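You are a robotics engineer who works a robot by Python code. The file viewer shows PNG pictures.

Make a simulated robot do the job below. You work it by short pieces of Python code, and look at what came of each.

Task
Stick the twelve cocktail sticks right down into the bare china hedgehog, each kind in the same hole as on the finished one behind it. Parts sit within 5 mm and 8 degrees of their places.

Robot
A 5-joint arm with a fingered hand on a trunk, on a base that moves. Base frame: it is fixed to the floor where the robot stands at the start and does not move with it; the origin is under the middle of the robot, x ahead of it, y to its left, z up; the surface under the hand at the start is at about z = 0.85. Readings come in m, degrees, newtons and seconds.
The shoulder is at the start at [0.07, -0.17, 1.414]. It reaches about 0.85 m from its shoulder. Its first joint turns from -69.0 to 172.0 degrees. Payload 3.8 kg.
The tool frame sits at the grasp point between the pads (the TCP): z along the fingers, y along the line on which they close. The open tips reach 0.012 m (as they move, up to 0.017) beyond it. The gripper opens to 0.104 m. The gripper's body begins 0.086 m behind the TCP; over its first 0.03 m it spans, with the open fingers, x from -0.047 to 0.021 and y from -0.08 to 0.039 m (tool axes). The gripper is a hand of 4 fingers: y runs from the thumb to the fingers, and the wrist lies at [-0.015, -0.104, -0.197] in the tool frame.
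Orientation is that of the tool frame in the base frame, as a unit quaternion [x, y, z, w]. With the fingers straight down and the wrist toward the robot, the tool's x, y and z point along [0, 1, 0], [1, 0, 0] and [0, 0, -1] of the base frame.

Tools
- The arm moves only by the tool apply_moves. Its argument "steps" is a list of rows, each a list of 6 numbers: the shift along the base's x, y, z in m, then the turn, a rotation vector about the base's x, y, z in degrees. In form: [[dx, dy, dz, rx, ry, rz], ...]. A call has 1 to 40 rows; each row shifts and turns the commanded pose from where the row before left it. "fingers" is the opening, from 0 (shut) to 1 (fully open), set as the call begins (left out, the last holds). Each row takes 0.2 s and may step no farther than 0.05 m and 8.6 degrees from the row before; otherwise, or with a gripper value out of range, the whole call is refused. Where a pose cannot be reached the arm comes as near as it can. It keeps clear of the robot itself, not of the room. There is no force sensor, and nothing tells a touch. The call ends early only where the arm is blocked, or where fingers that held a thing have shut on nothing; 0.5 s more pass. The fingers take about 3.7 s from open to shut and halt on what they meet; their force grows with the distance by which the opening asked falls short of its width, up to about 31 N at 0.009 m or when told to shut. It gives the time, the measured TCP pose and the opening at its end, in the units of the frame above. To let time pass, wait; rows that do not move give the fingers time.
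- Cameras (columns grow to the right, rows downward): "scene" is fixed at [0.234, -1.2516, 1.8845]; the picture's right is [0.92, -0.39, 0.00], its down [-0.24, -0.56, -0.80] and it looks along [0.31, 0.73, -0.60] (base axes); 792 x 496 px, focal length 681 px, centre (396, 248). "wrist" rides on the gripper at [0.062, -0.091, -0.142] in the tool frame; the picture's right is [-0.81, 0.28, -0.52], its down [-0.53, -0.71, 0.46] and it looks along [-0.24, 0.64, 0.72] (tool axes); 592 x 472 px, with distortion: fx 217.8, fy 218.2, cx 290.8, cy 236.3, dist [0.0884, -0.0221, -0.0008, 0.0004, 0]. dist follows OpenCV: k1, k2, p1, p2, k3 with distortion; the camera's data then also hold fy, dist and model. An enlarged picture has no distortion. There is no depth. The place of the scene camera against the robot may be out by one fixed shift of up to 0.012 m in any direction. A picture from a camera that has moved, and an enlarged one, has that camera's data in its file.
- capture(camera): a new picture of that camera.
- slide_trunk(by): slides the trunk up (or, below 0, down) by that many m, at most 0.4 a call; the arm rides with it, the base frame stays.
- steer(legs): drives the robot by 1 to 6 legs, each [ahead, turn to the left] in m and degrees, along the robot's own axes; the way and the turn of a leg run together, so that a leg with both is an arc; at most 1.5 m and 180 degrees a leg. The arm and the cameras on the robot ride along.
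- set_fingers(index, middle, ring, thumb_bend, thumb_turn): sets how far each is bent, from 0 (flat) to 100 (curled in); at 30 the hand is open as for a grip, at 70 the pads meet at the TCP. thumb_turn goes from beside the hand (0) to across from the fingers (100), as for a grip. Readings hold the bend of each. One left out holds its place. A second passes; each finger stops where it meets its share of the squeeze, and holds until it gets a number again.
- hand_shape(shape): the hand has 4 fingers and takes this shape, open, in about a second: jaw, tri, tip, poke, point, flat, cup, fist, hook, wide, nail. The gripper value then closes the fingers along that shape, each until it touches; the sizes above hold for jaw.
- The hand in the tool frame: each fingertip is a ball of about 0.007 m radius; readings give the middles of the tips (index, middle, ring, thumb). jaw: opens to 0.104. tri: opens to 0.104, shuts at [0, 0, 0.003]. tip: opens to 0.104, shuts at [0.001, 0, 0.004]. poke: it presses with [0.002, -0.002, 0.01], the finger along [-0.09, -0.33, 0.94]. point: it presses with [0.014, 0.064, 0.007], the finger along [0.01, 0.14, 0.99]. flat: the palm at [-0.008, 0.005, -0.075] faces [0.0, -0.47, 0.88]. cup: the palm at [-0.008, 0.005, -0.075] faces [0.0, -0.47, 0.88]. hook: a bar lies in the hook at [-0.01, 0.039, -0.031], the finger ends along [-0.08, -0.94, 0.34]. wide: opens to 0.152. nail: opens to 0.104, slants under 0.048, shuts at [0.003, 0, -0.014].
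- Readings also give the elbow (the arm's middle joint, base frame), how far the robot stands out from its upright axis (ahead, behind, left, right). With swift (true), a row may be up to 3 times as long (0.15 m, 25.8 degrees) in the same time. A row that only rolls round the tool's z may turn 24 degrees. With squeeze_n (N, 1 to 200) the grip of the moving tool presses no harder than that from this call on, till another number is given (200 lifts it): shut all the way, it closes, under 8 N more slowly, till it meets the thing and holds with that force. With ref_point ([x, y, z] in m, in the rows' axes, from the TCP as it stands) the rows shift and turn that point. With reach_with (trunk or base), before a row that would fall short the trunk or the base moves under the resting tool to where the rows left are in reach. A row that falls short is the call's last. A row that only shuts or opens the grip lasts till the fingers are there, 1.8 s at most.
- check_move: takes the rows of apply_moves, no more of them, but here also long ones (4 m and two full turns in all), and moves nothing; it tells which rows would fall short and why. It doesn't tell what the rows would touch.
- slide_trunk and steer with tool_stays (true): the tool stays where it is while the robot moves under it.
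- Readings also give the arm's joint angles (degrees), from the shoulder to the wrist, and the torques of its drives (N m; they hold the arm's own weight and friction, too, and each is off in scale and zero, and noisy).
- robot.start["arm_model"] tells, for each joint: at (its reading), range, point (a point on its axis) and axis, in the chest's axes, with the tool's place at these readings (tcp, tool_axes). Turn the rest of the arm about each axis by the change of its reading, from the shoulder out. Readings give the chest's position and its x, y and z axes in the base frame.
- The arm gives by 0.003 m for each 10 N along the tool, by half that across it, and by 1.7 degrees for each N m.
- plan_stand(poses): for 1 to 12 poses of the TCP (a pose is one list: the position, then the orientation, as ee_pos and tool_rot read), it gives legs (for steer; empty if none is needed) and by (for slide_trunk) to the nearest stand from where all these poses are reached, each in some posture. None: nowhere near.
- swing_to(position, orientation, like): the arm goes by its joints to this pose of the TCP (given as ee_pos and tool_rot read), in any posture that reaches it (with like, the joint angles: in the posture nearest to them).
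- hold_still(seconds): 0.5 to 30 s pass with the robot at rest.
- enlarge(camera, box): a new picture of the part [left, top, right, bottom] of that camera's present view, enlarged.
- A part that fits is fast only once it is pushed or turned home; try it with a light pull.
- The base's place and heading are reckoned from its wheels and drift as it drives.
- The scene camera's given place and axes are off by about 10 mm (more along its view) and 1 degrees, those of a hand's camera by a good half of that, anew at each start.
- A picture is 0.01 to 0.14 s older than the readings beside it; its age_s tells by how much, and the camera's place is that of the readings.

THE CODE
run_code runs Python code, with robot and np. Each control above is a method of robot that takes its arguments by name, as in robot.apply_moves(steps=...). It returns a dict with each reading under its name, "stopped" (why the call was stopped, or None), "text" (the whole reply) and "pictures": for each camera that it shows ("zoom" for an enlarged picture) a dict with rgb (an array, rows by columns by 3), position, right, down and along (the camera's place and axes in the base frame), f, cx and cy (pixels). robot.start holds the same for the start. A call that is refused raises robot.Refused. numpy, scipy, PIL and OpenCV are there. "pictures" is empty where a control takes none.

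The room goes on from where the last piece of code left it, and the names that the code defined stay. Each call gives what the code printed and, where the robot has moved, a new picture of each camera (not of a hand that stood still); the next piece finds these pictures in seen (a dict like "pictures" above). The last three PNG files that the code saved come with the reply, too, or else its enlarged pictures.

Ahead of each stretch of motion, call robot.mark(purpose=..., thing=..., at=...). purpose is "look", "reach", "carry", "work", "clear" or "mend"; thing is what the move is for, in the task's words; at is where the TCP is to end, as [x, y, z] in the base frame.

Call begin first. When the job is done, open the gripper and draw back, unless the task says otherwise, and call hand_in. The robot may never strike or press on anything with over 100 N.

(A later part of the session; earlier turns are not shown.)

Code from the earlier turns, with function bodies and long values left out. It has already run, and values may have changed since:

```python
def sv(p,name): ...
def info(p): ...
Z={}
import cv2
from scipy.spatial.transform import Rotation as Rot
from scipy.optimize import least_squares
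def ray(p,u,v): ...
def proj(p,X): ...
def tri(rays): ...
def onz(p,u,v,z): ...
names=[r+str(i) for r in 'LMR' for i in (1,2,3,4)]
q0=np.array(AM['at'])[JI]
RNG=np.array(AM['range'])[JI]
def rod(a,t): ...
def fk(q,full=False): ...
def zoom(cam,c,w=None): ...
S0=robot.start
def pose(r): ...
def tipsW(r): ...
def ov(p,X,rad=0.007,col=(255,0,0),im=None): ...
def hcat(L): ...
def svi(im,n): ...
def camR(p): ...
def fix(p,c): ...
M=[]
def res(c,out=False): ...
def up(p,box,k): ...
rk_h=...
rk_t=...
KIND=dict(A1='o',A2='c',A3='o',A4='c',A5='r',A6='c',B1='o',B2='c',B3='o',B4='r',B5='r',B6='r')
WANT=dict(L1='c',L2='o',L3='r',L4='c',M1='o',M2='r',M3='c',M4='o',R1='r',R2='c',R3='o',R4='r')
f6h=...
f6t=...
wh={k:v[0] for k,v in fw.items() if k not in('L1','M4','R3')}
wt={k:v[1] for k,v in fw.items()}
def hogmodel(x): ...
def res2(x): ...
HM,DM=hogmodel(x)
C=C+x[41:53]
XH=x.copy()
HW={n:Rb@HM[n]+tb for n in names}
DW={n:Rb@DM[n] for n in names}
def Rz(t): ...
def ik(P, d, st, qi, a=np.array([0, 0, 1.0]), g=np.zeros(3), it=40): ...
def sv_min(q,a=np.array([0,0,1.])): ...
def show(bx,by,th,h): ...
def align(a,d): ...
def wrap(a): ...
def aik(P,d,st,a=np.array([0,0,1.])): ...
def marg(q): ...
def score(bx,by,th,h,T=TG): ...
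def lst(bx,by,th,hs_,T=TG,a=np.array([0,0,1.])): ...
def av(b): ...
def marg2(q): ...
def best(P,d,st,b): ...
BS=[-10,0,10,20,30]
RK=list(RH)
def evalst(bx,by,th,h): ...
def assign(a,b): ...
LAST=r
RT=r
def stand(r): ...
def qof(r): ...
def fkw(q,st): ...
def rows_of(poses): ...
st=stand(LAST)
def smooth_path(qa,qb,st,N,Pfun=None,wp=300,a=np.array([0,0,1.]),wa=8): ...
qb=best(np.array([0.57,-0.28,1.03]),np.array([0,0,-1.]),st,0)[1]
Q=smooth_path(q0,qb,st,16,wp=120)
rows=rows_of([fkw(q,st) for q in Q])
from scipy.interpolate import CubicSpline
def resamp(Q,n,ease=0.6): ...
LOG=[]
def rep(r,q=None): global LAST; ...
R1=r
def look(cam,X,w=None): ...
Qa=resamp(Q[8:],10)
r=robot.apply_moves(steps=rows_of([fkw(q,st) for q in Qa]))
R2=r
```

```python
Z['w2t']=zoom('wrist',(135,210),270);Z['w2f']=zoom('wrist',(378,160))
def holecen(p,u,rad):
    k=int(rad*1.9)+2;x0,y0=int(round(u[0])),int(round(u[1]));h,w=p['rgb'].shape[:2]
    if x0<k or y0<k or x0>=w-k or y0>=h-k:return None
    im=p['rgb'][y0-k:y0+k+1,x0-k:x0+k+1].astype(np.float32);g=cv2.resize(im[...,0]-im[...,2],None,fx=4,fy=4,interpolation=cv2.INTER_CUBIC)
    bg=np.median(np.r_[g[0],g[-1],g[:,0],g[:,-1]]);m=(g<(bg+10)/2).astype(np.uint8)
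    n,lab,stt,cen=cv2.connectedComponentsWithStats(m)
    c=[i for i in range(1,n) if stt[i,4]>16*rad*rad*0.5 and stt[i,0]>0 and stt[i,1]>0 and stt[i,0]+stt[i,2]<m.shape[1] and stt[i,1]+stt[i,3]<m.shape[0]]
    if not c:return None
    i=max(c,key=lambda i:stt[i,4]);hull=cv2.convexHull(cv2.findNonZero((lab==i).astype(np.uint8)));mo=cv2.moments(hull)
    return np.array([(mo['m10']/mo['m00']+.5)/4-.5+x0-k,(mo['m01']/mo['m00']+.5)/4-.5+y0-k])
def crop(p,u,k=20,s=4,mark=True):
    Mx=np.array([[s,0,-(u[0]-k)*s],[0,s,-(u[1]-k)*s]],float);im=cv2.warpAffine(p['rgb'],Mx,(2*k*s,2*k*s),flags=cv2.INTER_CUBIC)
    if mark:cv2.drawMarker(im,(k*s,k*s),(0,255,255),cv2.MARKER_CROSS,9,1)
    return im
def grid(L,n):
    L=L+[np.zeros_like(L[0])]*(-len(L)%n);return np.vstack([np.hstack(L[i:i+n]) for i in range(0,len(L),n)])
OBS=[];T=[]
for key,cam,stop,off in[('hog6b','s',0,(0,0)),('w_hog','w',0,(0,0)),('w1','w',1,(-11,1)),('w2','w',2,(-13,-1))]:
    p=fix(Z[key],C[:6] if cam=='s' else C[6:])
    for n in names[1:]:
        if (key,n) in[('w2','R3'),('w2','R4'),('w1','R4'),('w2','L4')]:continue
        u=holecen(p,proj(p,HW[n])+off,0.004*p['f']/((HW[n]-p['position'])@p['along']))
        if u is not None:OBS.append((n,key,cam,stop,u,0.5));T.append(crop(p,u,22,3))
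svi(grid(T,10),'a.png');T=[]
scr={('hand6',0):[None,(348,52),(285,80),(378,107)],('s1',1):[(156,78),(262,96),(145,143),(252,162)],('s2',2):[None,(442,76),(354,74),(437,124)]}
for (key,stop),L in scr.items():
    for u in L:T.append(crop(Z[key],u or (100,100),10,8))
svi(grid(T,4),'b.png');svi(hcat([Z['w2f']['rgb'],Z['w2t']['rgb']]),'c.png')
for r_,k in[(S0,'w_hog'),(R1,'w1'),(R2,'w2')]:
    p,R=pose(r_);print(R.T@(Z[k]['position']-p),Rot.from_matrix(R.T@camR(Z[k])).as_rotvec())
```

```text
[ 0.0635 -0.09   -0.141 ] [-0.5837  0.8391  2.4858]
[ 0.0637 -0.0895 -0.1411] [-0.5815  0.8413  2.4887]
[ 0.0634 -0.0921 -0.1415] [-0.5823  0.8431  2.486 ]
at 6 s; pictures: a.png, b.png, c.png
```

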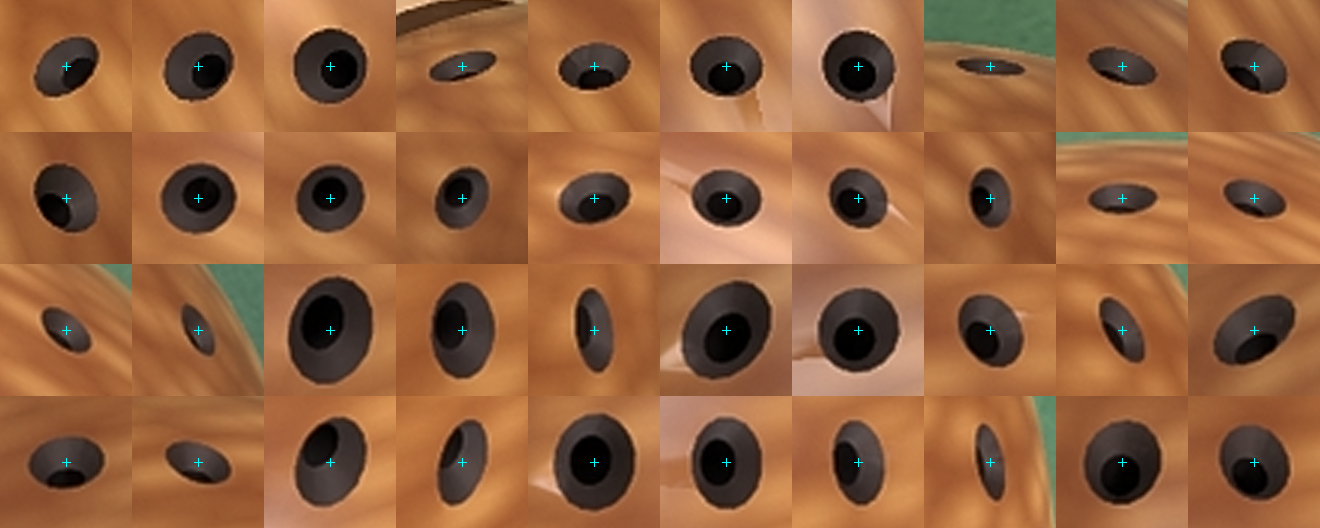

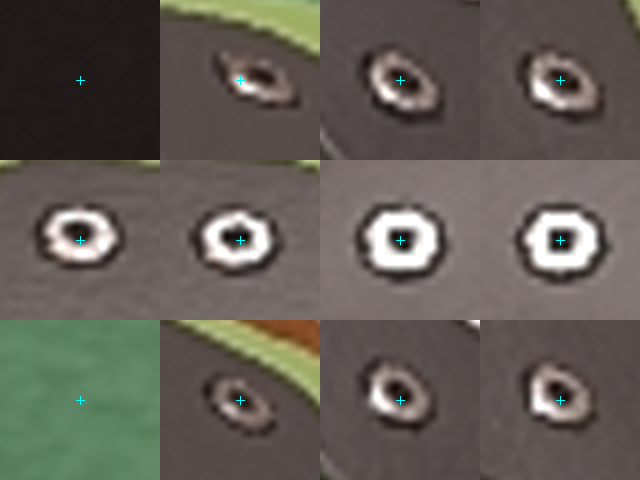

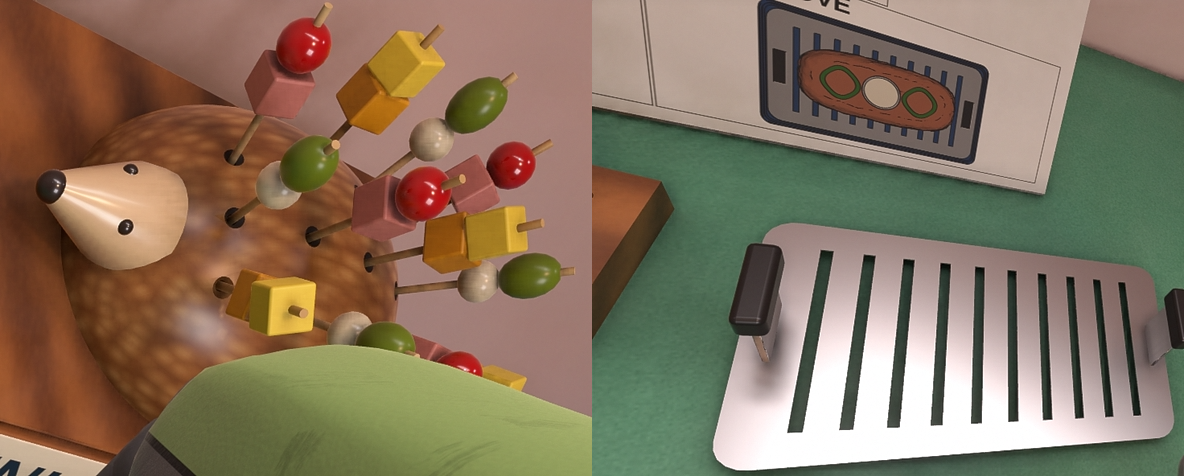

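```python
CT=[]
for r_,k in[(S0,'w_hog'),(R1,'w1'),(R2,'w2')]:
    p,R=fkw(qof(r_) if r_ is not S0 else q0,stand(r_));CT.append(np.r_[R.T@(Z[k]['position']-p),Rot.from_matrix(R.T@camR(Z[k])).as_rotvec()]);print(CT[-1])
ct=CT[0]*0.6+CT[1]*0.2+CT[2]*.2;CTp=ct[:3];CTR=Rot.from_rotvec(ct[3:]).as_matrix()
def toolof(p):
    R=camR(p)@CTR.T;return p['position']-R@CTp,R
STOP={0:Z['w_hog'],1:Z['w1'],2:Z['w2']}
for n,a,ua,b,ub in M[12:]:
    ka=[k for k in Z if Z[k] is a][0];kb=[k for k in Z if Z[k] is b][0]
    if n[0]=='f':continue
    OBS+=[(n,ka,'s',0,ua,1.5),(n,kb,'w',0,ub,2)]
for n,u in f6h.items():OBS.append(('f'+n,'fin6','s',0,u,1.5))
for n,u in f6t.items():OBS.append(('ft'+n,'fin6','s',0,u,1.2))
for n,u in wh.items():OBS.append(('f'+n,'w_fin','w',0,u,1.2))
for n,u in wt.items():OBS.append(('ft'+n,'w_fin','w',0,u,1.2))
for n,u in dict(ftR1=(246,32),ftR2=(344,38),ftR3=(421,68),ftR4=(478,121),ftM1=(272,112),ftM2=(386,126),ftM3=(474,155),ftM4=(528,199),ftL1=(289,239),ftL2=(401,260),ftL3=(477,283),ftL4=(533,304),fM1=(241,210),fM2=(312,214),fM3=(370,231),fL2=(317,276),fR1=(229,171),fR2=(293,169)).items():OBS.append((n,'w1f','w',1,u,1.2))
for n,u in dict(ftR1=(328,5),ftR2=(440,27),ftR3=(515,75),ftR4=(550,143),ftM1=(336,144),ftM2=(463,179),ftM3=(541,223),ftM4=(574,271),ftL1=(303,312),fM1=(234,217),fM2=(313,236),fM3=(368,262),fR1=(234,157)).items():OBS.append((n,'w2f','w',2,u,1.2))
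for n,u in dict(t7=(730,77),t6=(951,35),t5=(939,165),t4=(954,179),t3=(1056,249),t2=(1076,379)).items():OBS.append((n,'w1t','w',1,(u[0]-592,u[1]),1.2))
for n,u in dict(t7=(881,92),t6=(1060,67),t5=(1032,181),t4=(1045,194),t3=(1122,282),t2=(1137,415),t1=(826,251),t0=(795,432),t9=(656,106),r3=(662,180)).items():OBS.append((n,'w2t','w',2,(u[0]-592,u[1]),1.2))
scr={('hand6',0):[None,(350,51.7),(285.2,80.2),(378.2,107.2)],('s1',1):[(156,77.5),(261.7,95.8),(145.2,143),(252.2,162)],('s2',2):[None,(442,76.3),(353.7,73.3),(436.8,123.5)]}
for (key,stop),L in scr.items():
    for i,u in enumerate(L):
        if u and i:OBS.append(('#%d'%i,key,'s',stop,u,0.6))
TIPOBS=[('hand6','s',0,S0['fingertips'][3],(183,415),4),('hand6','s',0,S0['fingertips'][2],(603,351),4),('tip_s','s',0,RT['fingertips'][0],(563,297),4),('w1h','w',1,R1['fingertips'][0],(296,138),4),('s1','s',1,R1['fingertips'][0],(503,307),4),('s2','s',2,R2['fingertips'][3],(388,370),4),('s2','s',2,R2['fingertips'][0],(520,372),4)]
def ba(c0,show=True):
    byn={}
    for o in OBS:byn.setdefault(o[0],[]).append(o)
    byn={k:v for k,v in byn.items() if len(v)>1};keys={o[1]:o[2] for o in OBS};keys.update({o[0]:o[1] for o in TIPOBS});TP={k:toolof(v) for k,v in STOP.items()}
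    def intool(p,k):
        t,R=TP[k];q=dict(p);q['position']=R.T@(p['position']-t)
        for a in('right','down','along'):q[a]=R.T@p[a]
        return q
    def f(c,out=False):
        cams={k:fix(Z[k],c[:6] if m=='s' else c[6:12]) for k,m in keys.items()};r=[];P={};E={}
        for n,L in byn.items():
            A=[];b=[];cs=[intool(cams[o[1]],o[3]) if n[0]=='#' else cams[o[1]] for o in L]
            X=tri([ray(p,*o[4]) for p,o in zip(cs,L)])[0]
            for p,o in zip(cs,L):
                z=(X-p['position'])@p['along']
                for ax,uu in(('right',o[4][0]-p['cx']),('down',o[4][1]-p['cy'])):
                    v=(p['f']*p[ax]-uu*p['along'])/z/o[5];A.append(v);b.append(v@p['position'])
            A=np.array(A);X=np.linalg.lstsq(A,b,rcond=None)[0];P[n]=X;E[n]=A@X-b;r.append(E[n])
        for k,m,stp,X,u,sg in TIPOBS:
            e=(proj(intool(cams[k],stp),np.array(X))-u)/sg;r.append(e);E[k+str(X)]=e
        r.append(c[:12]/np.array([.012,.012,.02,.017,.017,.017,.006,.006,.012,.01,.01,.01]))
        return (P,E) if out else np.concatenate(r)
    s=least_squares(f,c0,loss='soft_l1',f_scale=1.5,x_scale=0.01);print(s.x,s.cost,len(s.fun),'\nsd',np.sqrt(np.diag(np.linalg.inv(s.jac.T@s.jac))))
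    return (s.x,)+f(s.x,True)
C,P1,E=ba(C)
for k in E:print(k,P1.get(k),E[k].round(1))
```

```text
[ 0.0619 -0.0898 -0.1416 -0.5831  0.8412  2.4874]
[ 0.0628 -0.091  -0.1411 -0.5822  0.843   2.488 ]
[ 0.0639 -0.0911 -0.1411 -0.5826  0.8394  2.4876]
[ 0.0016 -0.0053 -0.0118 -0.0096 -0.0128  0.0036 -0.0009 -0.0057  0.0073  0.0054 -0.0026 -0.0092] 34.536691142378395 366 
sd [0.0019 0.0014 0.0011 0.0011 0.0013 0.0013 0.0004 0.0006 0.0005 0.0014 0.001  0.0008]
L2 [ 0.4762 -0.3626  0.9029] [ 0.  -0.1 -0.2  0.   0.5 -0.1 -0.4 -0. ]
L3 [ 0.4796 -0.3955  0.9029] [ 0.3 -0.2 -0.2  0.1  0.6 -0.2 -0.6  0.3]
L4 [ 0.4871 -0.4266  0.8949] [ 0.4 -0.2 -0.4  0.1  0.3  0.1]
M1 [ 0.5014 -0.3264  0.8991] [-0.2 -0.1 -0.   0.   0.2  0.1 -0.2 -0.2]
M2 [ 0.5048 -0.3589  0.9085] [-0.1  0.2 -0.  -0.2  0.3 -0.3 -0.3  0.2]
M3 [ 0.5084 -0.3933  0.9085] [ 0.1 -0.  -0.   0.   0.3 -0.2 -0.3  0.2]
M4 [ 0.5117 -0.4259  0.899 ] [ 0.4 -0.2 -0.1  0.1  0.3 -0.1 -0.3  0.3]
R1 [ 0.526  -0.3256  0.895 ] [-0.3 -0.1  0.   0.   0.1  0.1  0.  -0.4]
R2 [ 0.5335 -0.3567  0.9028] [-0.4 -0.   0.2  0.1  0.1  0.  -0.1 -0.4]
R3 [ 0.537  -0.3896  0.9027] [ 0.  -0.  -0.   0.1 -0.  -0.1]
R4 [ 0.536  -0.4217  0.8948] [ 0.1 -0.1 -0.   0.1]
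nose [ 0.494  -0.2612  0.8726] [-0.4  0.4  0.2 -0.5]
eye [ 0.4866 -0.2894  0.8841] [ 0. -0. -0.  0.]
r0 [ 0.644  -0.0379  0.8732] [ 0.1  0.6 -0.  -0.3]
r1 [ 0.6962 -0.037   0.8716] [-0.1 -0.6  0.   0.3]
r2 [ 0.6275 -0.0569  0.8725] [-0.  -0.2  0.   0.1]
r3 [ 0.7131 -0.058   0.8717] [-0.  -0.4  0.4  0.1 -0.3  0.3]
r4 [ 0.63   -0.0539  0.846 ] [ 0.   0.6 -0.  -0.3]
r5 [0.6469 0.008  0.8712] [ 0.  0. -0. -0.]
r6 [0.6962 0.0061 0.872 ] [ 0.2  0.7 -0.1 -0.3]
t0 [ 0.5963 -0.1421  0.86  ] [-1.   0.1  0.2  0.3  0.  -0.6]
t1 [ 0.7    -0.1279  0.8576] [-0.1  0.  -0.7  0.2  0.3 -0.3]
t2 [ 0.62   -0.3216  0.859 ] [ 0.1 -0.1 -0.4 -0.1  0.2  0.3  0.1 -0.3]
t3 [ 0.7233 -0.3089  0.8585] [ 0.  -0.1  1.1  0.1 -0.7  0.1  0.3  0.2]
t4 [ 0.7928 -0.2448  0.8516] [ 0.1 -0.1  0.1  0.   0.  -0.1 -0.1  0.2]
t5 [ 0.7946 -0.2341  0.8602] [ 0.5  0.4 -0.7  0.2 -1.4 -0.6  1.7  0.5]
t6 [ 0.8367 -0.2289  0.9358] [-0.   0.4  0.1  0.  -0.3 -0.2  0.2 -0.1]
t7 [ 0.8003 -0.1319  0.8931] [-0.1 -0.5 -0.  -0.  -0.1  0.6  0.3 -0.3]
t8 [ 0.983  -0.2194  0.8502] [-0.  -0.3  0.   0.5]
t9 [ 0.7678 -0.0347  0.8602] [-0.5  1.  -0.6 -0.   0.2 -0.8]
fL2 [ 0.8855 -0.5741  0.967 ] [-0.2  0.3  0.5  0.1 -0.5 -0.2]
fL3 [ 0.8894 -0.6074  0.9667] [-0.   0.2  0.  -0.2]
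fM1 [ 0.9088 -0.538   0.9769] [ 0.5 -1.1 -0.1  0.6 -1.2  0.5  1.   0.6]
fM2 [ 0.9083 -0.5711  0.9854] [-0.1  0.1  0.5  0.1 -1.1  0.6  0.6 -0.2]
fM3 [ 0.912  -0.6056  0.9853] [ 0.1 -0.  -0.5  0.  -1.   0.6  1.2 -0.2]
fR1 [ 0.9327 -0.5372  0.9849] [-0.1  0.3 -0.6  0.2  0.5 -0.2]
fR2 [ 0.9361 -0.5686  0.9942] [ 0.1 -0.5  0.4  0.1 -0.2  0.7]
ftL1 [ 0.8392 -0.5258  0.9946] [ 0.1  0.3 -0.2 -1.1  0.7 -0.4 -0.5  0.7]
ftL2 [ 0.8337 -0.5734  1.002 ] [-0.1  0.2  0.2 -0.1 -0.2 -0. ]
ftL3 [ 0.8398 -0.6191  1.0011] [ 0.3 -0.2 -1.5 -0.4  1.5  0. ]
ftL4 [ 0.8545 -0.6643  0.9949] [ 0.1 -0.2  0.1  0.4]
ftM1 [ 0.8797 -0.5174  1.0282] [ 0.  -0.3 -0.7 -0.1  1.2  0.6 -0.3 -0.5]
ftM2 [ 0.8785 -0.5669  1.04  ] [-0.1  0.4 -0.6  0.1  1.1 -0.9 -0.5 -0.3]
ftM3 [ 0.8838 -0.6162  1.0399] [ 0.   0.4 -0.2 -0.5 -1.1  0.5  1.  -0. ]
ftM4 [ 0.8955 -0.664   1.0281] [-0.1  0.2 -0.2 -0.1 -0.7  0.5  0.8 -0.4]
ftR1 [ 0.9302 -0.516   1.0435] [ 0.2 -0.2 -0.5  0.2 -0.6  0.1  0.7  0.1]
ftR2 [ 0.9351 -0.5619  1.0556] [ 0.2 -0.1  0.1 -0.3 -1.1  0.3  0.8  0.5]
ftR3 [ 0.9405 -0.6084  1.0557] [ 0.   0.3 -0.2 -0.9 -0.   0.8  0.4 -0.2]
ftR4 [ 0.9458 -0.6543  1.043 ] [-0.2  0.5  0.3 -0.8 -0.1  0.6 -0.  -0.4]
#1 [ 0.0001  0.0009 -0.1162] [-0.2 -0.7  0.3  0.7 -0.2 -0. ]
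#2 [-0.0245 -0.0238 -0.1349] [-0.3 -0.5  0.4  0.9  0.  -0.4]
#3 [-0.0244  0.0009 -0.1161] [-0.4 -0.5  0.4  1.   0.1 -0.5]
hand6[-0.0009, -0.0593, 0.0016] None [-0.4 -0.4]
hand6[-0.0279, 0.0587, -0.0002] None [-1.5  1. ]
tip_s[0.001, 0.0576, 0.0031] None [-0.8  0.5]
w1h[-0.0003, 0.021, 0.0037] None [-0.1  0.7]
s1[-0.0003, 0.021, 0.0037] None [-0.3  0.9]
s2[-0.0003, -0.0223, 0.0032] None [-0.9 -0.2]
s2[-0.0003, 0.021, 0.0037] None [-1.1  0. ]
at 6 s; pictures: none, as the robot has not moved
```

```python
def fit_hog():
    global HM,DM,HW,DW,LS,HYAW
    def mod(x):
        m=np.array(x[:16]).reshape(2,8);f_=np.array([-1,1,-1,1,-1,1,1,-1]);return hogmodel(np.r_[m[0],m[1],m[1]*f_,m[0]*f_])
    def f(x):
        H,D=mod(x);Rb=Rot.from_rotvec(x[17:20]).as_matrix();Rf=Rot.from_rotvec(x[23:26]).as_matrix();r=[]
        for n in names:
            if n in P1:r+=list((Rb@H[n]+x[20:23]-P1[n])/2e-4)
            if 'f'+n in P1:r+=list((Rf@H[n]+x[26:29]-P1['f'+n])/7e-4)
            r+=list((Rf@(H[n]+x[16]*D[n])+x[26:29]-P1['ft'+n])/5e-4)
        return np.array(r)
    s=least_squares(f,np.r_[XH[:16],0.061,0,0,0.09,0.506,-0.376,0.85,XH[35:41]]);x=s.x;HM,DM=mod(x);Rb=Rot.from_rotvec(x[17:20]).as_matrix();LS=x[16]
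    HW={n:Rb@HM[n]+x[20:23] for n in names};DW={n:Rb@DM[n] for n in names};print('hog',s.cost,LS,np.degrees(x[17:20]),max(np.linalg.norm(HW[n]-P1[n]) for n in names if n in P1))
fit_hog()
for n in names:print(n,HW[n],DM[n],DW[n])
RZ=0.872;pr=fix(Z['rack12'],C[:6]);RH={k:onz(pr,*rk_h[k],RZ) for k in rk_h};print(RH)
def table(bx,by,th,hs_):
    V=[evalst(bx,by,th,h) for h in hs_];print('STAND',bx,by,th,hs_,BS)
    for j,N in enumerate((names,RK)):
        for i,n in enumerate(N):print(n,(WANT if j==0 else KIND)[n],' | '.join(' '.join('%3d'%m if m>-1 else '  .' for m in v[j][i]) for v in V))
table(0,0,0,(1.29,1.33,1.37,1.415));table(0.05,0.005,17,(1.37,1.41,1.45,1.48));table(0.02,0,10,(1.33,1.37,1.41,1.45))
```

```text
.4796 -0.3955  0.9029] [-0.4636 -0.1075  0.8795] [-0.448  -0.1554  0.8804]
L4 [ 0.4871 -0.4266  0.8949] [-0.4392 -0.3433  0.8302] [-0.3997 -0.3874  0.8308]
M1 [ 0.5014 -0.3264  0.8992] [0.     0.3796 0.9252] [-0.0366  0.3766  0.9257]
M2 [ 0.5048 -0.3589  0.9085] [0.     0.1211 0.9926] [-0.01    0.1194  0.9928]
M3 [ 0.5084 -0.3933  0.9085] [ 0.     -0.1211  0.9926] [ 0.0149 -0.1216  0.9925]
M4 [ 0.5117 -0.4258  0.899 ] [ 0.     -0.3796  0.9252] [ 0.0412 -0.3786  0.9246]
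R1 [ 0.526  -0.3256  0.8949] [0.4392 0.3433 0.8302] [0.4038 0.3856 0.8296]
R2 [ 0.5335 -0.3567  0.9028] [0.4636 0.1075 0.8795] [0.4523 0.1535 0.8785]
R3 [ 0.5369 -0.3896  0.9027] [ 0.4636 -0.1075  0.8795] [ 0.4744 -0.0604  0.8783]
R4 [ 0.5359 -0.4216  0.8948] [ 0.4392 -0.3433  0.8302] [ 0.4741 -0.2974  0.8287]
{'A1': array([ 0.6453, -0.0363,  0.872 ]), 'A2': array([0.6462, 0.0078, 0.872 ]), 'A3': array([0.647 , 0.0521, 0.872 ]), 'A4': array([0.6479, 0.0963, 0.872 ]), 'A5': array([0.6488, 0.1409, 0.872 ]), 'A6': array([0.6496, 0.1848, 0.872 ]), 'B1': array([ 0.6956, -0.0378,  0.872 ]), 'B2': array([0.6962, 0.0068, 0.872 ]), 'B3': array([0.6971, 0.0508, 0.872 ]), 'B4': array([0.6981, 0.0949, 0.872 ]), 'B5': array([0.6987, 0.1391, 0.872 ]), 'B6': array([0.6999, 0.1835, 0.872 ])}
STAND 0 0 0 (1.29, 1.33, 1.37, 1.415) [-10, 0, 10, 20, 30]
L1 c  14  12  12  13  16 |  20  18  18  19  22 |  27  25  25  26  29 |  32  33  34  35  36
L2 o   .   .   .   .   . |   7   7   8   8  10 |  17  18  19  20  20 |  24  23  25  27  27
L3 r   0   .   .   .   2 |   7   6   6   7   9 |   9   8  10  14  16 |   9   7   9  13  17
L4 c   0   0   2   5   8 |   .   .   .   1   6 |   .   .   .   .   3 |   .   .   .   .   .
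M1 o  20  21  21  20  18 |  25  26  25  24  23 |  30  31  31  29  28 |  37  38  37  36  36
M2 r  15  14  16  21  22 |  24  22  24  28  26 |  25  26  27  29  30 |  26  27  28  30  31
M3 c   .   .   2   8  14 |   6   6   9  14  16 |   9   9  11  14  16 |  10  10  12  15  17
M4 o   .   .   .   .   3 |   .   .   .   2   6 |   .   .   .   1   6 |   .   .   .   2   6
R1 r   5   4   5   6   9 |  12  11  11  12  16 |  18  17  17  19  23 |  26  25  25  27  31
R2 c   6   6   7   9  11 |  12  12  13  15  17 |  19  19  20  21  24 |  27  27  28  29  32
R3 o   6   7   9  10  12 |  12  13  15  16  18 |  19  20  22  23  25 |  27  24  23  28  33
R4 r   9  13  12  16  15 |  15   6   4  12  22 |   6   .   .   1  15 |   .   .   .   .   2
A1 o  12  11  10   9   7 |  12  11  10   9   8 |  13  12  11  10   9 |  13  12  11  10   9
A2 c   8   7   6   5   3 |   8   8   6   5   4 |   9   8   7   6   5 |  10   9   8   7   6
A3 o   4   3   2   1   0 |   5   4   3   2   1 |   6   5   4   3   1 |   6   6   5   4   3
A4 c   1   0   .   .   . |   2   1   0   .   . |   2   2   1   0   . |   4   3   2   1   0
A5 r   .   .   .   .   . |   .   .   .   .   . |   0   .   .   .   . |   0   .   .   .   .
A6 c   .   .   .   .   . |   .   .   .   .   . |   .   .   .   .   . |   .   .   .   .   .
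B1 o  13  12  11  10   9 |  13  13  12  11  10 |  14  13  12  11  10 |  14  13  13  12  11
B2 c  10   9   8   7   6 |  10   9   8   7   6 |  10  10   9   8   7 |   8   4   6   9   8
B3 o   6   5   5   3   2 |   7   6   5   4   3 |   7   7   6   5   4 |   .   .   .   0   5
B4 r   3   2   2   1   . |   4   3   2   1   0 |   .   .   .   2   1 |   .   .   .   .   .
B5 r   0   0   .   .   . |   .   .   .   .   . |   .   .   .   .   . |   .   .   .   .   .
B6 r   .   .   .   .   . |   .   .   .   .   . |   .   .   .   .   . |   .   .   .   .   .
STAND 0.05 0.005 17 (1.37, 1.41, 1.45, 1.48) [-10, 0, 10, 20, 30]
L1 c   .   .   .   .   . |   .   .   .   .   . |   9  11  12  11  11 |  17  19  18  18  18
L2 o   .   .   .   .   . |   .   .   .   .   . |   4   1   2   7  12 |  14  13  14  16  19
L3 r   .   .   .   .   . |   5   0   2   7  11 |  14  12  13  15  17 |  18  17  17  19  21
L4 c  12  11  11  12  15 |  14  15  15  16  15 |  10  12  13  15  11 |   8   9  11  13   7
M1 o  12  15  16  16   . |  17  20  21  20  17 |  22  24  25  24  23 |  25  26  27  27  26
M2 r   .   .   .   .   . |   .   .   .   1   . |   0   0   2   6   4 |   5   5   7  11  15
M3 c   .   .   .   .   . |   .   .   .   0   2 |   .   .   0   4   7 |   .   .   .   .   6
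M4 o   .   .   .   1   3 |   .   .   .   .   0 |   .   .   .   .   . |   .   .   .   .   .
R1 r  10  10  12  15  20 |  18  18  19  22  27 |  26  25  27  30  33 |  32  31  32  34  34
R2 c   1   2   5   9  13 |   9  10  13  16  21 |  18  18  21  22  23 |  19  20  22  23  24
R3 o   .   .   1   4   8 |   3   5   8  12  14 |   9  10  12  13  15 |  10  11  13  14  16
R4 r   2   6   6  10  11 |   4   .   .   3  11 |   .   .   .   .   4 |   .   .   .   .   .
A1 o  31  29  28  27  26 |  30  29  28  27  26 |  30  29  28  27  26 |  29  28  27  26  26
A2 c  26  24  23  22  21 |  25  24  23  22  21 |  25  24  23  22  21 |  25  24  23  22  21
A3 o  21  20  19  17  16 |  21  20  19  18  17 |  21  20  19  18  17 |  21  20  19  18  17
A4 c  17  16  14  13  12 |  17  16  15  14  13 |  17  16  15  14  13 |  17  17  16  15  14
A5 r  13  12  11   9   8 |  13  12  11  10   9 |  14  13  12  11  10 |  14  13  12  11  10
A6 c   9   8   7   6   5 |  10   9   8   7   6 |  11  10   9   8   7 |  11  10   9   9   8
B1 o  31  30  29  28  28 |  31  30  29  28  27 |  30  29  29  28  27 |  30  29  28  27  27
B2 c  27  26  25  24  23 |  27  26  25  24  23 |  26  25  25  24  23 |  26  25  24  24  23
B3 o  23  22  21  20  19 |  23  22  21  20  19 |  23  22  21  20  19 |  23  22  21  20  19
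B4 r  19  18  17  16  15 |  19  18  17  16  15 |  19  18  17  16  16 |  19  18  18  17  16
B5 r  15  14  13  12  11 |  15  15  14  13  12 |  16  15  14  13  12 |  16  13  15  14  13
B6 r  12  11  10   9   8 |  12  12  11  10   9 |  13  11  11  10  10 |   .   .   .   3  10
STAND 0.02 0 10 (1.33, 1.37, 1.41, 1.45) [-10, 0, 10, 20, 30]
L1 c   .   .   .   .   . |   .   .   .   .   . |  14  16  17  18  18 |  22  23  25  25  26
L2 o   .   .   .   .   . |   .   .   .   .   . |   5   4   4   7  10 |  16  16  16  18  20
L3 r   .   .   .   .   . |   4   1   1   3   7 |  11  10  10  11  14 |  17  16  16  18  20
L4 c   8   7   7   8  11 |   9  10  11  12  14 |   6   6   8  11  13 |   2   2   5   8  11
M1 o  16  17  17  16  15 |  22  23  23  22  21 |  28  29  29  28  28 |  31  32  33  33  33
M2 r   6   7   9  12  13 |   8   9  11  13  15 |  10  11  13  15  17 |  13  14  16  18  20
M3 c   .   .   .   .   0 |   .   .   .   .   1 |   .   .   .   .   2 |   .   .   .   .   4
M4 o   .   .   .   .   . |   .   .   .   .   . |   .   .   .   .   . |   .   .   .   .   .
R1 r   8   8   8  11  15 |  15  14  15  18  22 |  22  21  22  25  29 |  29  29  29  32  36
R2 c   4   5   7   9  13 |  11  12  13  16  19 |  18  19  20  23  27 |  26  26  28  30  32
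R3 o   1   3   5   8  10 |   8   9  12  14  17 |  15  17  19  21  24 |  21  22  23  24  24
R4 r   4   8  11  12  13 |  11   9   7  12  19 |   7   .   .   2  14 |   .   .   .   .   3
A1 o  22  21  20  19  18 |  22  21  20  19  18 |  22  22  21  19  19 |  22  22  21  20  19
A2 c  18  17  16  15  13 |  18  17  16  15  14 |  18  17  16  15  14 |  19  18  17  16  15
A3 o  14  13  12  10   9 |  14  13  12  11  10 |  15  14  13  12  11 |  15  14  13  12  11
A4 c  10   9   8   7   5 |  10  10   9   7   6 |  11  10   9   8   7 |  12  11  10   9   8
A5 r   6   6   5   3   2 |   7   6   5   4   3 |   8   7   6   5   4 |   9   8   7   6   5
A6 c   3   3   2   1   . |   4   4   3   1   0 |   5   4   3   2   1 |   6   3   4   4   3
B1 o  23  23  22  21  20 |  23  23  22  21  20 |  23  23  22  21  20 |  23  23  22  21  20
B2 c  19  18  17  16  16 |  19  19  18  17  16 |  20  19  18  17  16 |  20  19  18  17  17
B3 o  16  15  14  13  12 |  16  15  14  13  12 |  16  15  15  14  13 |  17  16  15  14  13
B4 r  12  11  10   9   8 |  13  12  11  10   9 |  13  12  11  10  10 |   8   4   6  11  10
B5 r   9   8   7   6   5 |   9   9   8   7   6 |  10   6   8   8   7 |   .   .   .   .   4
B6 r   6   5   4   4   3 |   7   1   4   4   3 |   .   .   .   .   4 |   .   .   .   .   .
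at 6 s; pictures: none, as the robot has not moved
```

```python
G=np.array([-0.0003,-0.0005,0.0035]);DOWN=np.array([0,0,-1.])
def now():
    r=robot.capture(camera='wrist');w=r['pictures']['wrist'];t,R=toolof(w);s=stand(LAST);q=qof(LAST);p,Rm=fkw(q,s)
    return dict(q=q,st=(s[0]+(t-p),s[1]),t=t,R=R,w=w,dR=np.degrees(Rot.from_matrix(R@Rm.T).as_rotvec()))
def nrows(Q,st,v=0.03,w=5.5,jq=7):
    P=[fkw(q,st) for q in Q];rw=np.array(rows_of(P))
    c=np.maximum.reduce([np.linalg.norm(rw[:,:3],axis=1)/v,np.linalg.norm(rw[:,3:],axis=1)/w,np.abs(np.diff(Q,axis=0)).max(1)/jq]);return c
def run(Q,st,**kw):
    r=robot.apply_moves(steps=rows_of([fkw(q,st) for q in Q]),**kw);rep(r,Q[-1]);n=now();p,R=fkw(Q[-1],st)
    print('  err mm',((n['t']-p)*1e3).round(2),'deg',np.degrees(Rot.from_matrix(n['R']@R.T).as_rotvec()).round(2));return r
ZT=np.mean([tri([ray(pr,*rk_t[k]),(RH[k],-DOWN)])[0][2] for k in RK]);print(ZT)
RT_={k:onz(pr,*rk_t[k],ZT) for k in RK}
for k in RK:print(k,(RT_[k]-RH[k])*1e3)
N=now();top=RT_['B1'];qb,e=ik(top+[0,0,0.025],DOWN,N['st'],N['q'],g=G);print(qb,e)
pa=N['t'];pb=fkw(qb,N['st'])[0]
Q=smooth_path(N['q'],qb,N['st'],8,Pfun=lambda s:pa+(pb-pa)*s+[0,0,0.02*np.sin(np.pi*s)])
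Q=resamp(Q,int(nrows(Q,N['st']).sum()*1.2)+2);print(len(Q))
robot.mark(purpose='reach',thing='olive cocktail stick',at=list(top-[0,0,0.011]))
r=run(Q,N['st'])
Z['s3']=look('scene',pose(r)[0]+[-0.02,0,0.04]);Z['w3']=look('wrist',top+[-0.02,0.02,-0.03],170);Z['w3h']=look('wrist',top);STOP[3]=Z['w3']
PP=np.array(list(RT_.values())+list(RH.values()))
svi(ov(fix(Z['s3'],C[:6]),tipsW(r)),'a.png');svi(hcat([ov(fix(Z[k],C[6:]),PP,0.002) for k in('w3','w3h')]),'b.png')
```

```text
0.9360650322799816
A1 [-2.5225 -3.2777 64.065 ]
A2 [ 3.3495 -2.6118 64.065 ]
A3 [-3.6736  2.7611 64.065 ]
A4 [-2.5075 -3.2536 64.065 ]
A5 [-2.9034  1.4257 64.065 ]
A6 [ 2.9136  3.3288 64.065 ]
B1 [ 3.2529  3.9056 64.065 ]
B2 [-2.8147  3.0049 64.065 ]
B3 [-1.6517 -3.2674 64.065 ]
B4 [ 3.5082 -2.3218 64.065 ]
B5 [ 3.8056 -0.704  64.065 ]
B6 [-3.0073  1.9436 64.065 ]
[ 43.4695  -9.4587  45.9948 -53.4018 -11.4034] 1.3950100176920052e-07
14
t 9.6 stop None ee [ 0.7    -0.0349  0.9642] q [ 43.8  -9.4  45.3 -53.  -11.4] plan [ 43.5  -9.5  46.  -53.4 -11.4] chest [ 0.     -0.0002  1.415 ] meas-fk mm [-0.7  0.7 -0.5] [0.08 0.05 0.  ] open 0.0259 [-0.0003, 0.021, 0.0037] [-0.0003, -0.0223, 0.0032]
  err mm [ 1.72 -2.23  0.13] deg [-0.03 -0.11  0.03]
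at 10 s; pictures: scene, wrist, a.png, b.png
```

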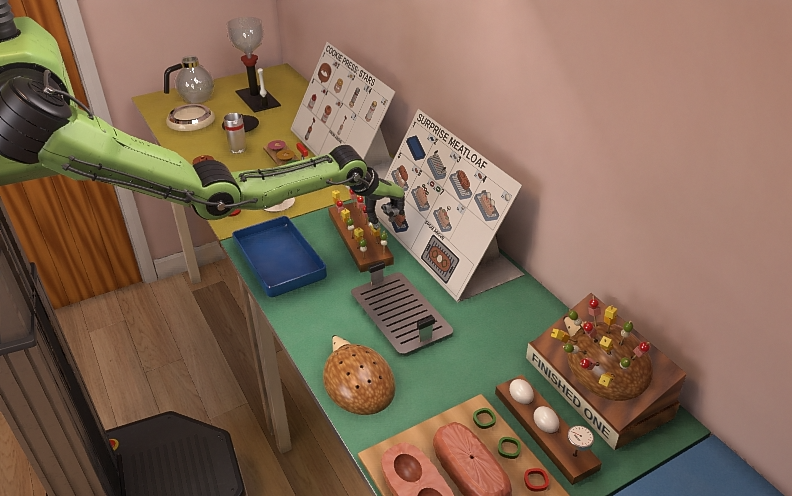

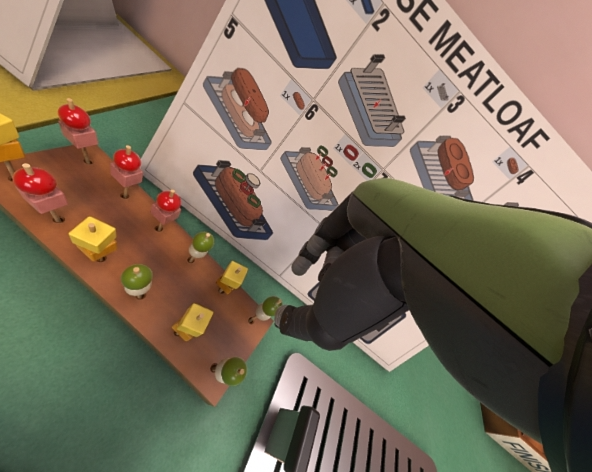

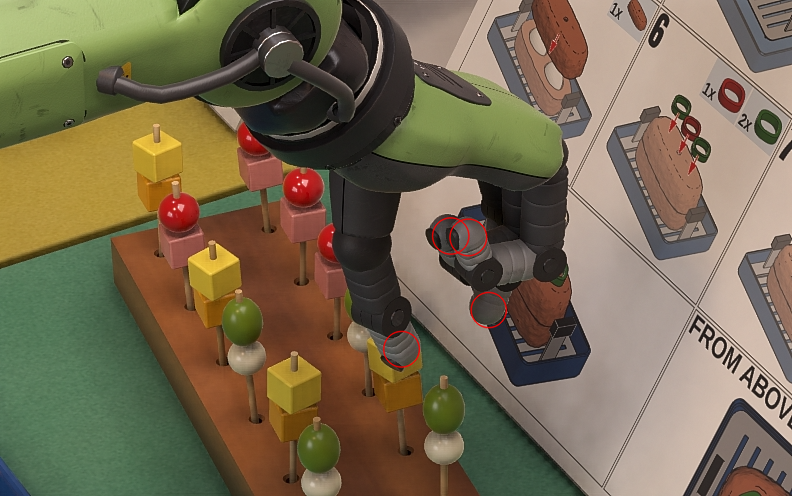

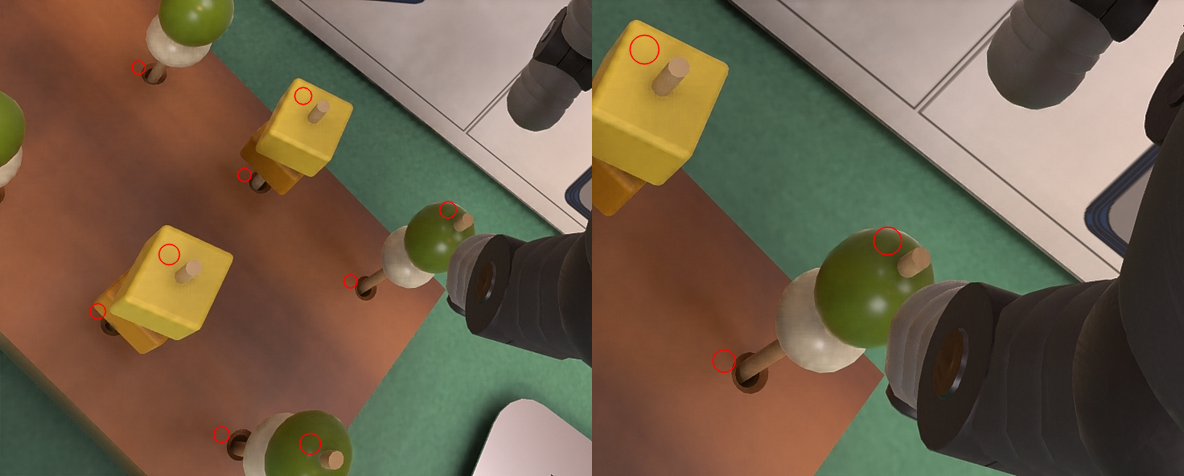

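```python
R3=r
Z['w3b']=zoom('wrist',(115,200),230);Z['w3c']=zoom('wrist',(180,310),220)
svi(hcat([ov(fix(Z[k],C[6:]),PP,0.001) for k in('w3b','w3c')]),'b.png')
for r_,k in[(S0,0),(R1,1),(R2,2),(R3,3)]:
    p,R=fkw(qof(r_),stand(r_));t,Rt=toolof(STOP[k]);print('cam-fk',(t-p)*1e3,np.degrees(Rot.from_matrix(Rt@R.T).as_rotvec()),'ee-fk',(pose(r_)[0]-p)*1e3,'elbow',(r_['elbow']-stand(r_)[0]-fk(qof(r_),True)[2][2])*1e3)
for i in range(3):
    c=robot.capture(camera='wrist');print(c['text'],info(c['pictures']['wrist']))
```

```text
cam-fk [ 0.4745 -0.8027  0.2001] [-0.0207 -0.0065 -0.0043] ee-fk [ 0.2709 -1.6795  0.584 ] elbow [ 1.011   2.3596 -0.2671]
cam-fk [-0.0967  0.6652 -0.3933] [ 0.0258 -0.0836 -0.0082] ee-fk [-1.4719 -0.2249 -0.5226] elbow [-0.2103  2.3102 -1.1523]
cam-fk [-0.3035  1.7175 -0.4196] [0.0156 0.0746 0.0139] ee-fk [ 0.6656  0.1451 -0.6005] elbow [ 1.1913  1.8536 -1.9031]
cam-fk [ 0.3242 -0.0973  0.0281] [ 0.048  -0.0627  0.0346] ee-fk [-0.6777  0.659  -0.4714] elbow [-1.1291 -1.6673 -0.3754]
taken {'position': array([0.5969, 0.0001, 1.1059]), 'right': array([ 0.4833, -0.7054,  0.5185]), 'down': array([-0.542 , -0.7062, -0.4555]), 'along': array([ 0.6874, -0.0609, -0.7237]), 'f': 217.8, 'cx': 290.8, 'cy': 236.3, 'fy': 218.2, 'dist': array([ 0.0884, -0.0221, -0.0008,  0.0004,  0.    ]), 'model': 'radial', 'age_s': 0.043}
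taken {'position': array([0.5969, 0.0001, 1.1059]), 'right': array([ 0.4833, -0.7054,  0.5185]), 'down': array([-0.542 , -0.7062, -0.4555]), 'along': array([ 0.6874, -0.0609, -0.7237]), 'f': 217.8, 'cx': 290.8, 'cy': 236.3, 'fy': 218.2, 'dist': array([ 0.0884, -0.0221, -0.0008,  0.0004,  0.    ]), 'model': 'radial', 'age_s': 0.043}
taken {'position': array([0.5969, 0.0001, 1.1059]), 'right': array([ 0.4833, -0.7054,  0.5185]), 'down': array([-0.542 , -0.7062, -0.4555]), 'along': array([ 0.6874, -0.0609, -0.7237]), 'f': 217.8, 'cx': 290.8, 'cy': 236.3, 'fy': 218.2, 'dist': array([ 0.0884, -0.0221, -0.0008,  0.0004,  0.    ]), 'model': 'radial', 'age_s': 0.043}
at 10 s; pictures: b.png
```

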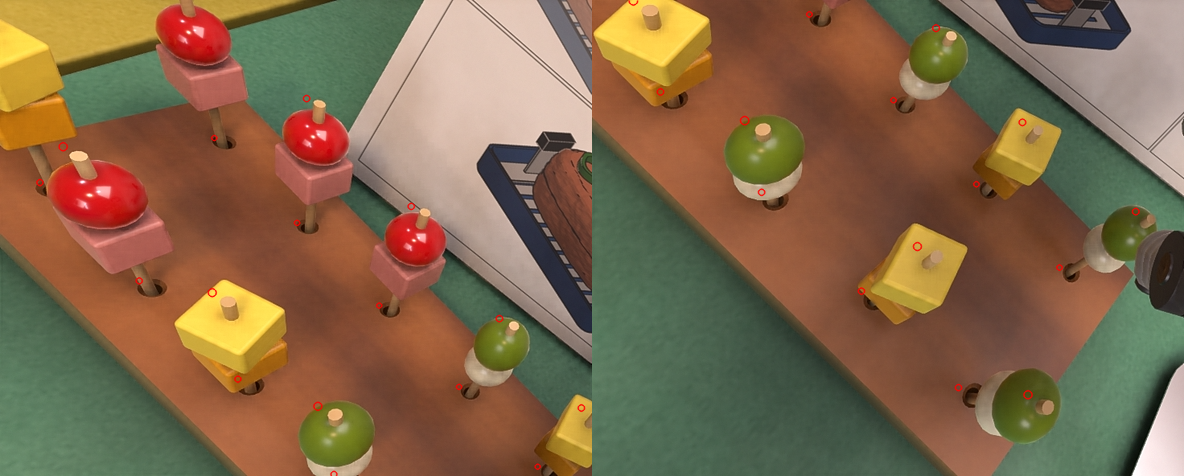

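```python
ren={'r0':'hA1','r1':'hB1','r5':'hA2','r6':'hB2'}
OBS=[(ren.get(o[0],o[0]),)+tuple(o[1:]) for o in OBS if not(o[0] in ren and o[2]=='s')]
for k in RK:OBS+=[('h'+k,'rack12','s',0,rk_h[k],2),('p'+k,'rack12','s',0,rk_t[k],1.5)]
for n,u in dict(hB6=(224,143),hB5=(308,227),hB4=(389,310),hB3=(470,392),hA5=(151,288),hA4=(250,386),pB5=(319,104),pB4=(425,212),pB3=(514,326),pA5=(78,156),pA4=(228,302),pA3=(335,414)).items():OBS.append((n,'w3b','w',3,u,1))
for n,u in dict(hB1=(366,288),hB2=(260,182),hA1=(240,444),pB1=(467,219),pB2=(322,105),pA1=(336,459),pA2=(193,268)).items():OBS.append((n,'w3','w',3,u,1))
TIPOBS+=[('s3','s',3,R3['fingertips'][0],(489,310),3),('s3','s',3,R3['fingertips'][3],(401,351),3)]
PLANES=[(['h'+k for k in RK],3e-4),(['p'+k for k in RK],3e-4),(['L2','L3','R2','R3'],1.5e-4),(['L4','R1','R4'],1.5e-4),(['M1','M4'],1.5e-4)]
def ba(c0,sp=7e-4,sr=0.04):
    byn={}
    for o in OBS:byn.setdefault(o[0],[]).append(o)
    byn={k:v for k,v in byn.items() if len(v)>1};nm=list(byn);S=sorted(STOP);TP=[toolof(STOP[k]) for k in S]
    O=[(nm.index(o[0]),o[0][0]=='#')+tuple(o[1:]) for o in OBS if o[0] in byn]+[(len(nm)+i,True,o[0],o[1],o[2],o[4],o[5]) for i,o in enumerate(TIPOBS)]
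    pi=np.array([o[0] for o in O]);hand=np.array([o[1] for o in O]);isw=np.array([o[3]=='w' for o in O]).astype(int);si=np.array([S.index(o[4]) for o in O])
    CR=np.array([camR(Z[o[2]]) for o in O]);CP=np.array([Z[o[2]]['position'] for o in O]);F=np.array([Z[o[2]]['f'] for o in O]);sg=np.array([o[6] for o in O])
    U=np.array([np.array(o[5])-[Z[o[2]]['cx'],Z[o[2]]['cy']] for o in O])/F[:,None];Tt=np.array([t for t,R in TP])[si];TR=np.array([R for t,R in TP])[si];XT=np.array([o[3] for o in TIPOBS])
    def f(c,out=False):
        cc=c[:12].reshape(2,6)[isw];nz=c[12:].reshape(-1,6)[si];P=CP+np.einsum('nij,nj->ni',CR,cc[:,:3]);R=CR@Rot.from_rotvec(cc[:,3:]).as_matrix();dR=Rot.from_rotvec(nz[:,3:]).as_matrix();w=isw==1
        P[w]=(Tt+nz[:,:3]+np.einsum('nij,nj->ni',dR,P-Tt))[w];R[w]=(dR@R)[w];TR2=dR@TR
        P[hand]=np.einsum('nji,nj->ni',TR2,P-Tt-nz[:,:3])[hand];R[hand]=(TR2.transpose(0,2,1)@R)[hand]
        V=R[:,:,:2]-R[:,:,2:]*U[:,None,:];z=np.where(w,0.3,1.4)
        for it in range(2):
            A=V*(F/z/sg)[:,None,None];AA=A@A.transpose(0,2,1);Mx=np.zeros((len(nm)+len(XT),3,3));b=np.zeros((len(Mx),3));np.add.at(Mx,pi,AA);np.add.at(b,pi,np.einsum('nij,nj->ni',AA,P))
            X=np.vstack([np.linalg.solve(Mx[:len(nm)],b[:len(nm),:,None])[...,0],XT]);z=np.einsum('ni,ni->n',X[pi]-P,R[:,:,2])
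        e=np.einsum('nij,ni->nj',V,X[pi]-P)*(F/z/sg)[:,None];D=dict(zip(nm,X))
        if out:return D,[(o[2],(nm+['tip']*99)[o[0]],x) for o,x in zip(O,e)]
        r=[e.ravel(),c[:12]/np.array([.012,.012,.02,.017,.017,.017,.006,.006,.012,.01,.01,.01]),(c[12:].reshape(-1,6)/np.r_[[sp]*3,[np.radians(sr)]*3]).ravel()]
        for g,s_ in PLANES:
            zz=np.array([D[k][2] for k in g if k in D]);r.append((zz-zz.mean())/s_)
        return np.concatenate(r)
    s=least_squares(f,np.r_[c0[:12],np.zeros(6*len(S))],loss='soft_l1',f_scale=2,x_scale=0.01);print(s.x[:12],'cost',s.cost,len(s.fun),'\nsd',np.sqrt(np.diag(np.linalg.inv(s.jac.T@s.jac)))[:12]);nz=s.x[12:].reshape(-1,6);print(np.c_[S,nz[:,:3]*1e3,np.degrees(nz[:,3:])].round(2))
    return (s.x[:12],)+f(s.x,True)+(dict(zip(S,nz)),)
for sp,sr in[(1e-4,0.01),(1e-4,0.15),(1e-3,0.01),(1e-3,0.1)]:
    C_,P_,E,NZ=ba(C,sp,sr);print(P_['M2'],P_['hB1'],P_['pB1'],P_['r4'],P_['t4'],P_['t8']);print([(a,b,e.round(1)) for a,b,e in E if np.abs(e).max()>2],'\n')
```

```text
[-0.0033 -0.0047 -0.0085 -0.0088 -0.0086  0.0043 -0.0019 -0.0067  0.0076  0.0053  0.0013 -0.0048] cost 55.6620897555679 493 
sd [0.0012 0.0012 0.0014 0.0008 0.0008 0.001  0.0003 0.0004 0.0004 0.001  0.0008 0.0006]
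[[ 0.    0.    0.09 -0.07 -0.    0.    0.  ]
 [ 1.   -0.06  0.03 -0.   -0.    0.01  0.01]
 [ 2.    0.1  -0.35  0.06 -0.   -0.01 -0.01]
 [ 3.   -0.03  0.06  0.01  0.    0.   -0.  ]]
[ 0.506  -0.3582  0.909 ] [ 0.6965 -0.0408  0.8753] [ 0.6996 -0.0372  0.9388] [ 0.6317 -0.0555  0.8481] [ 0.7936 -0.2458  0.8535] [ 0.9829 -0.2217  0.8528]
[('w1h', 'tip', array([0.5, 2.1]))] 

[-0.0032 -0.0048 -0.0094 -0.0088 -0.0089  0.0031 -0.0022 -0.0064  0.0073  0.0059  0.0015 -0.005 ] cost 45.946341268363625 493 
sd [0.0015 0.0018 0.0019 0.0012 0.001  0.0015 0.0004 0.0005 0.0005 0.002  0.0019 0.0016]
[[ 0.   -0.    0.06 -0.02 -0.04 -0.03  0.01]
 [ 1.   -0.07  0.05  0.02 -0.09  0.01  0.02]
 [ 2.    0.12 -0.22  0.   -0.09 -0.05 -0.04]
 [ 3.   -0.04  0.05 -0.01  0.13  0.13  0.04]]
[ 0.5058 -0.3582  0.9088] [ 0.696  -0.0406  0.8754] [ 0.6991 -0.0371  0.9391] [ 0.6313 -0.0554  0.8482] [ 0.7934 -0.2457  0.8535] [ 0.9828 -0.2213  0.8532]
[] 

[-0.007  -0.0025 -0.0034 -0.0081 -0.0069  0.005  -0.0016 -0.0052  0.0077  0.0049  0.0015 -0.0035] cost 38.42000154026473 493 
sd [0.0026 0.0014 0.0044 0.0009 0.0019 0.0014 0.0006 0.0005 0.0008 0.0014 0.0013 0.0016]
[[ 0.    0.19  0.95 -0.27 -0.   -0.    0.01]
 [ 1.   -0.05 -0.29  0.57 -0.    0.01  0.  ]
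 [ 2.    0.09 -1.1  -0.02  0.   -0.01 -0.01]
 [ 3.   -0.19  0.38 -0.28  0.    0.   -0.  ]]
[ 0.5046 -0.3586  0.9095] [ 0.6955 -0.0417  0.8751] [ 0.6985 -0.0381  0.9384] [ 0.6306 -0.0567  0.8484] [ 0.7912 -0.2469  0.8542] [ 0.98   -0.223   0.8534]
[] 

[-0.0071 -0.0019 -0.0021 -0.0077 -0.0069  0.0047 -0.0016 -0.0054  0.0078  0.0043  0.0012 -0.0036] cost 32.47944415019454 493 
sd [0.0031 0.002  0.0046 0.0013 0.0023 0.002  0.0007 0.0006 0.0008 0.0022 0.002  0.0021]
[[ 0.    0.21  0.88 -0.09 -0.02 -0.01  0.04]
 [ 1.    0.02 -0.24  0.64 -0.05  0.03  0.01]
 [ 2.    0.11 -1.15  0.07 -0.01 -0.03 -0.04]
 [ 3.   -0.29  0.42 -0.63  0.05  0.03 -0.02]]
[ 0.5047 -0.3586  0.9096] [ 0.6954 -0.0415  0.8749] [ 0.6984 -0.0379  0.9382] [ 0.6306 -0.0565  0.8482] [ 0.791  -0.2469  0.8544] [ 0.9797 -0.2228  0.8535]
[]
at 10 s; pictures: none, as the robot has not moved
```

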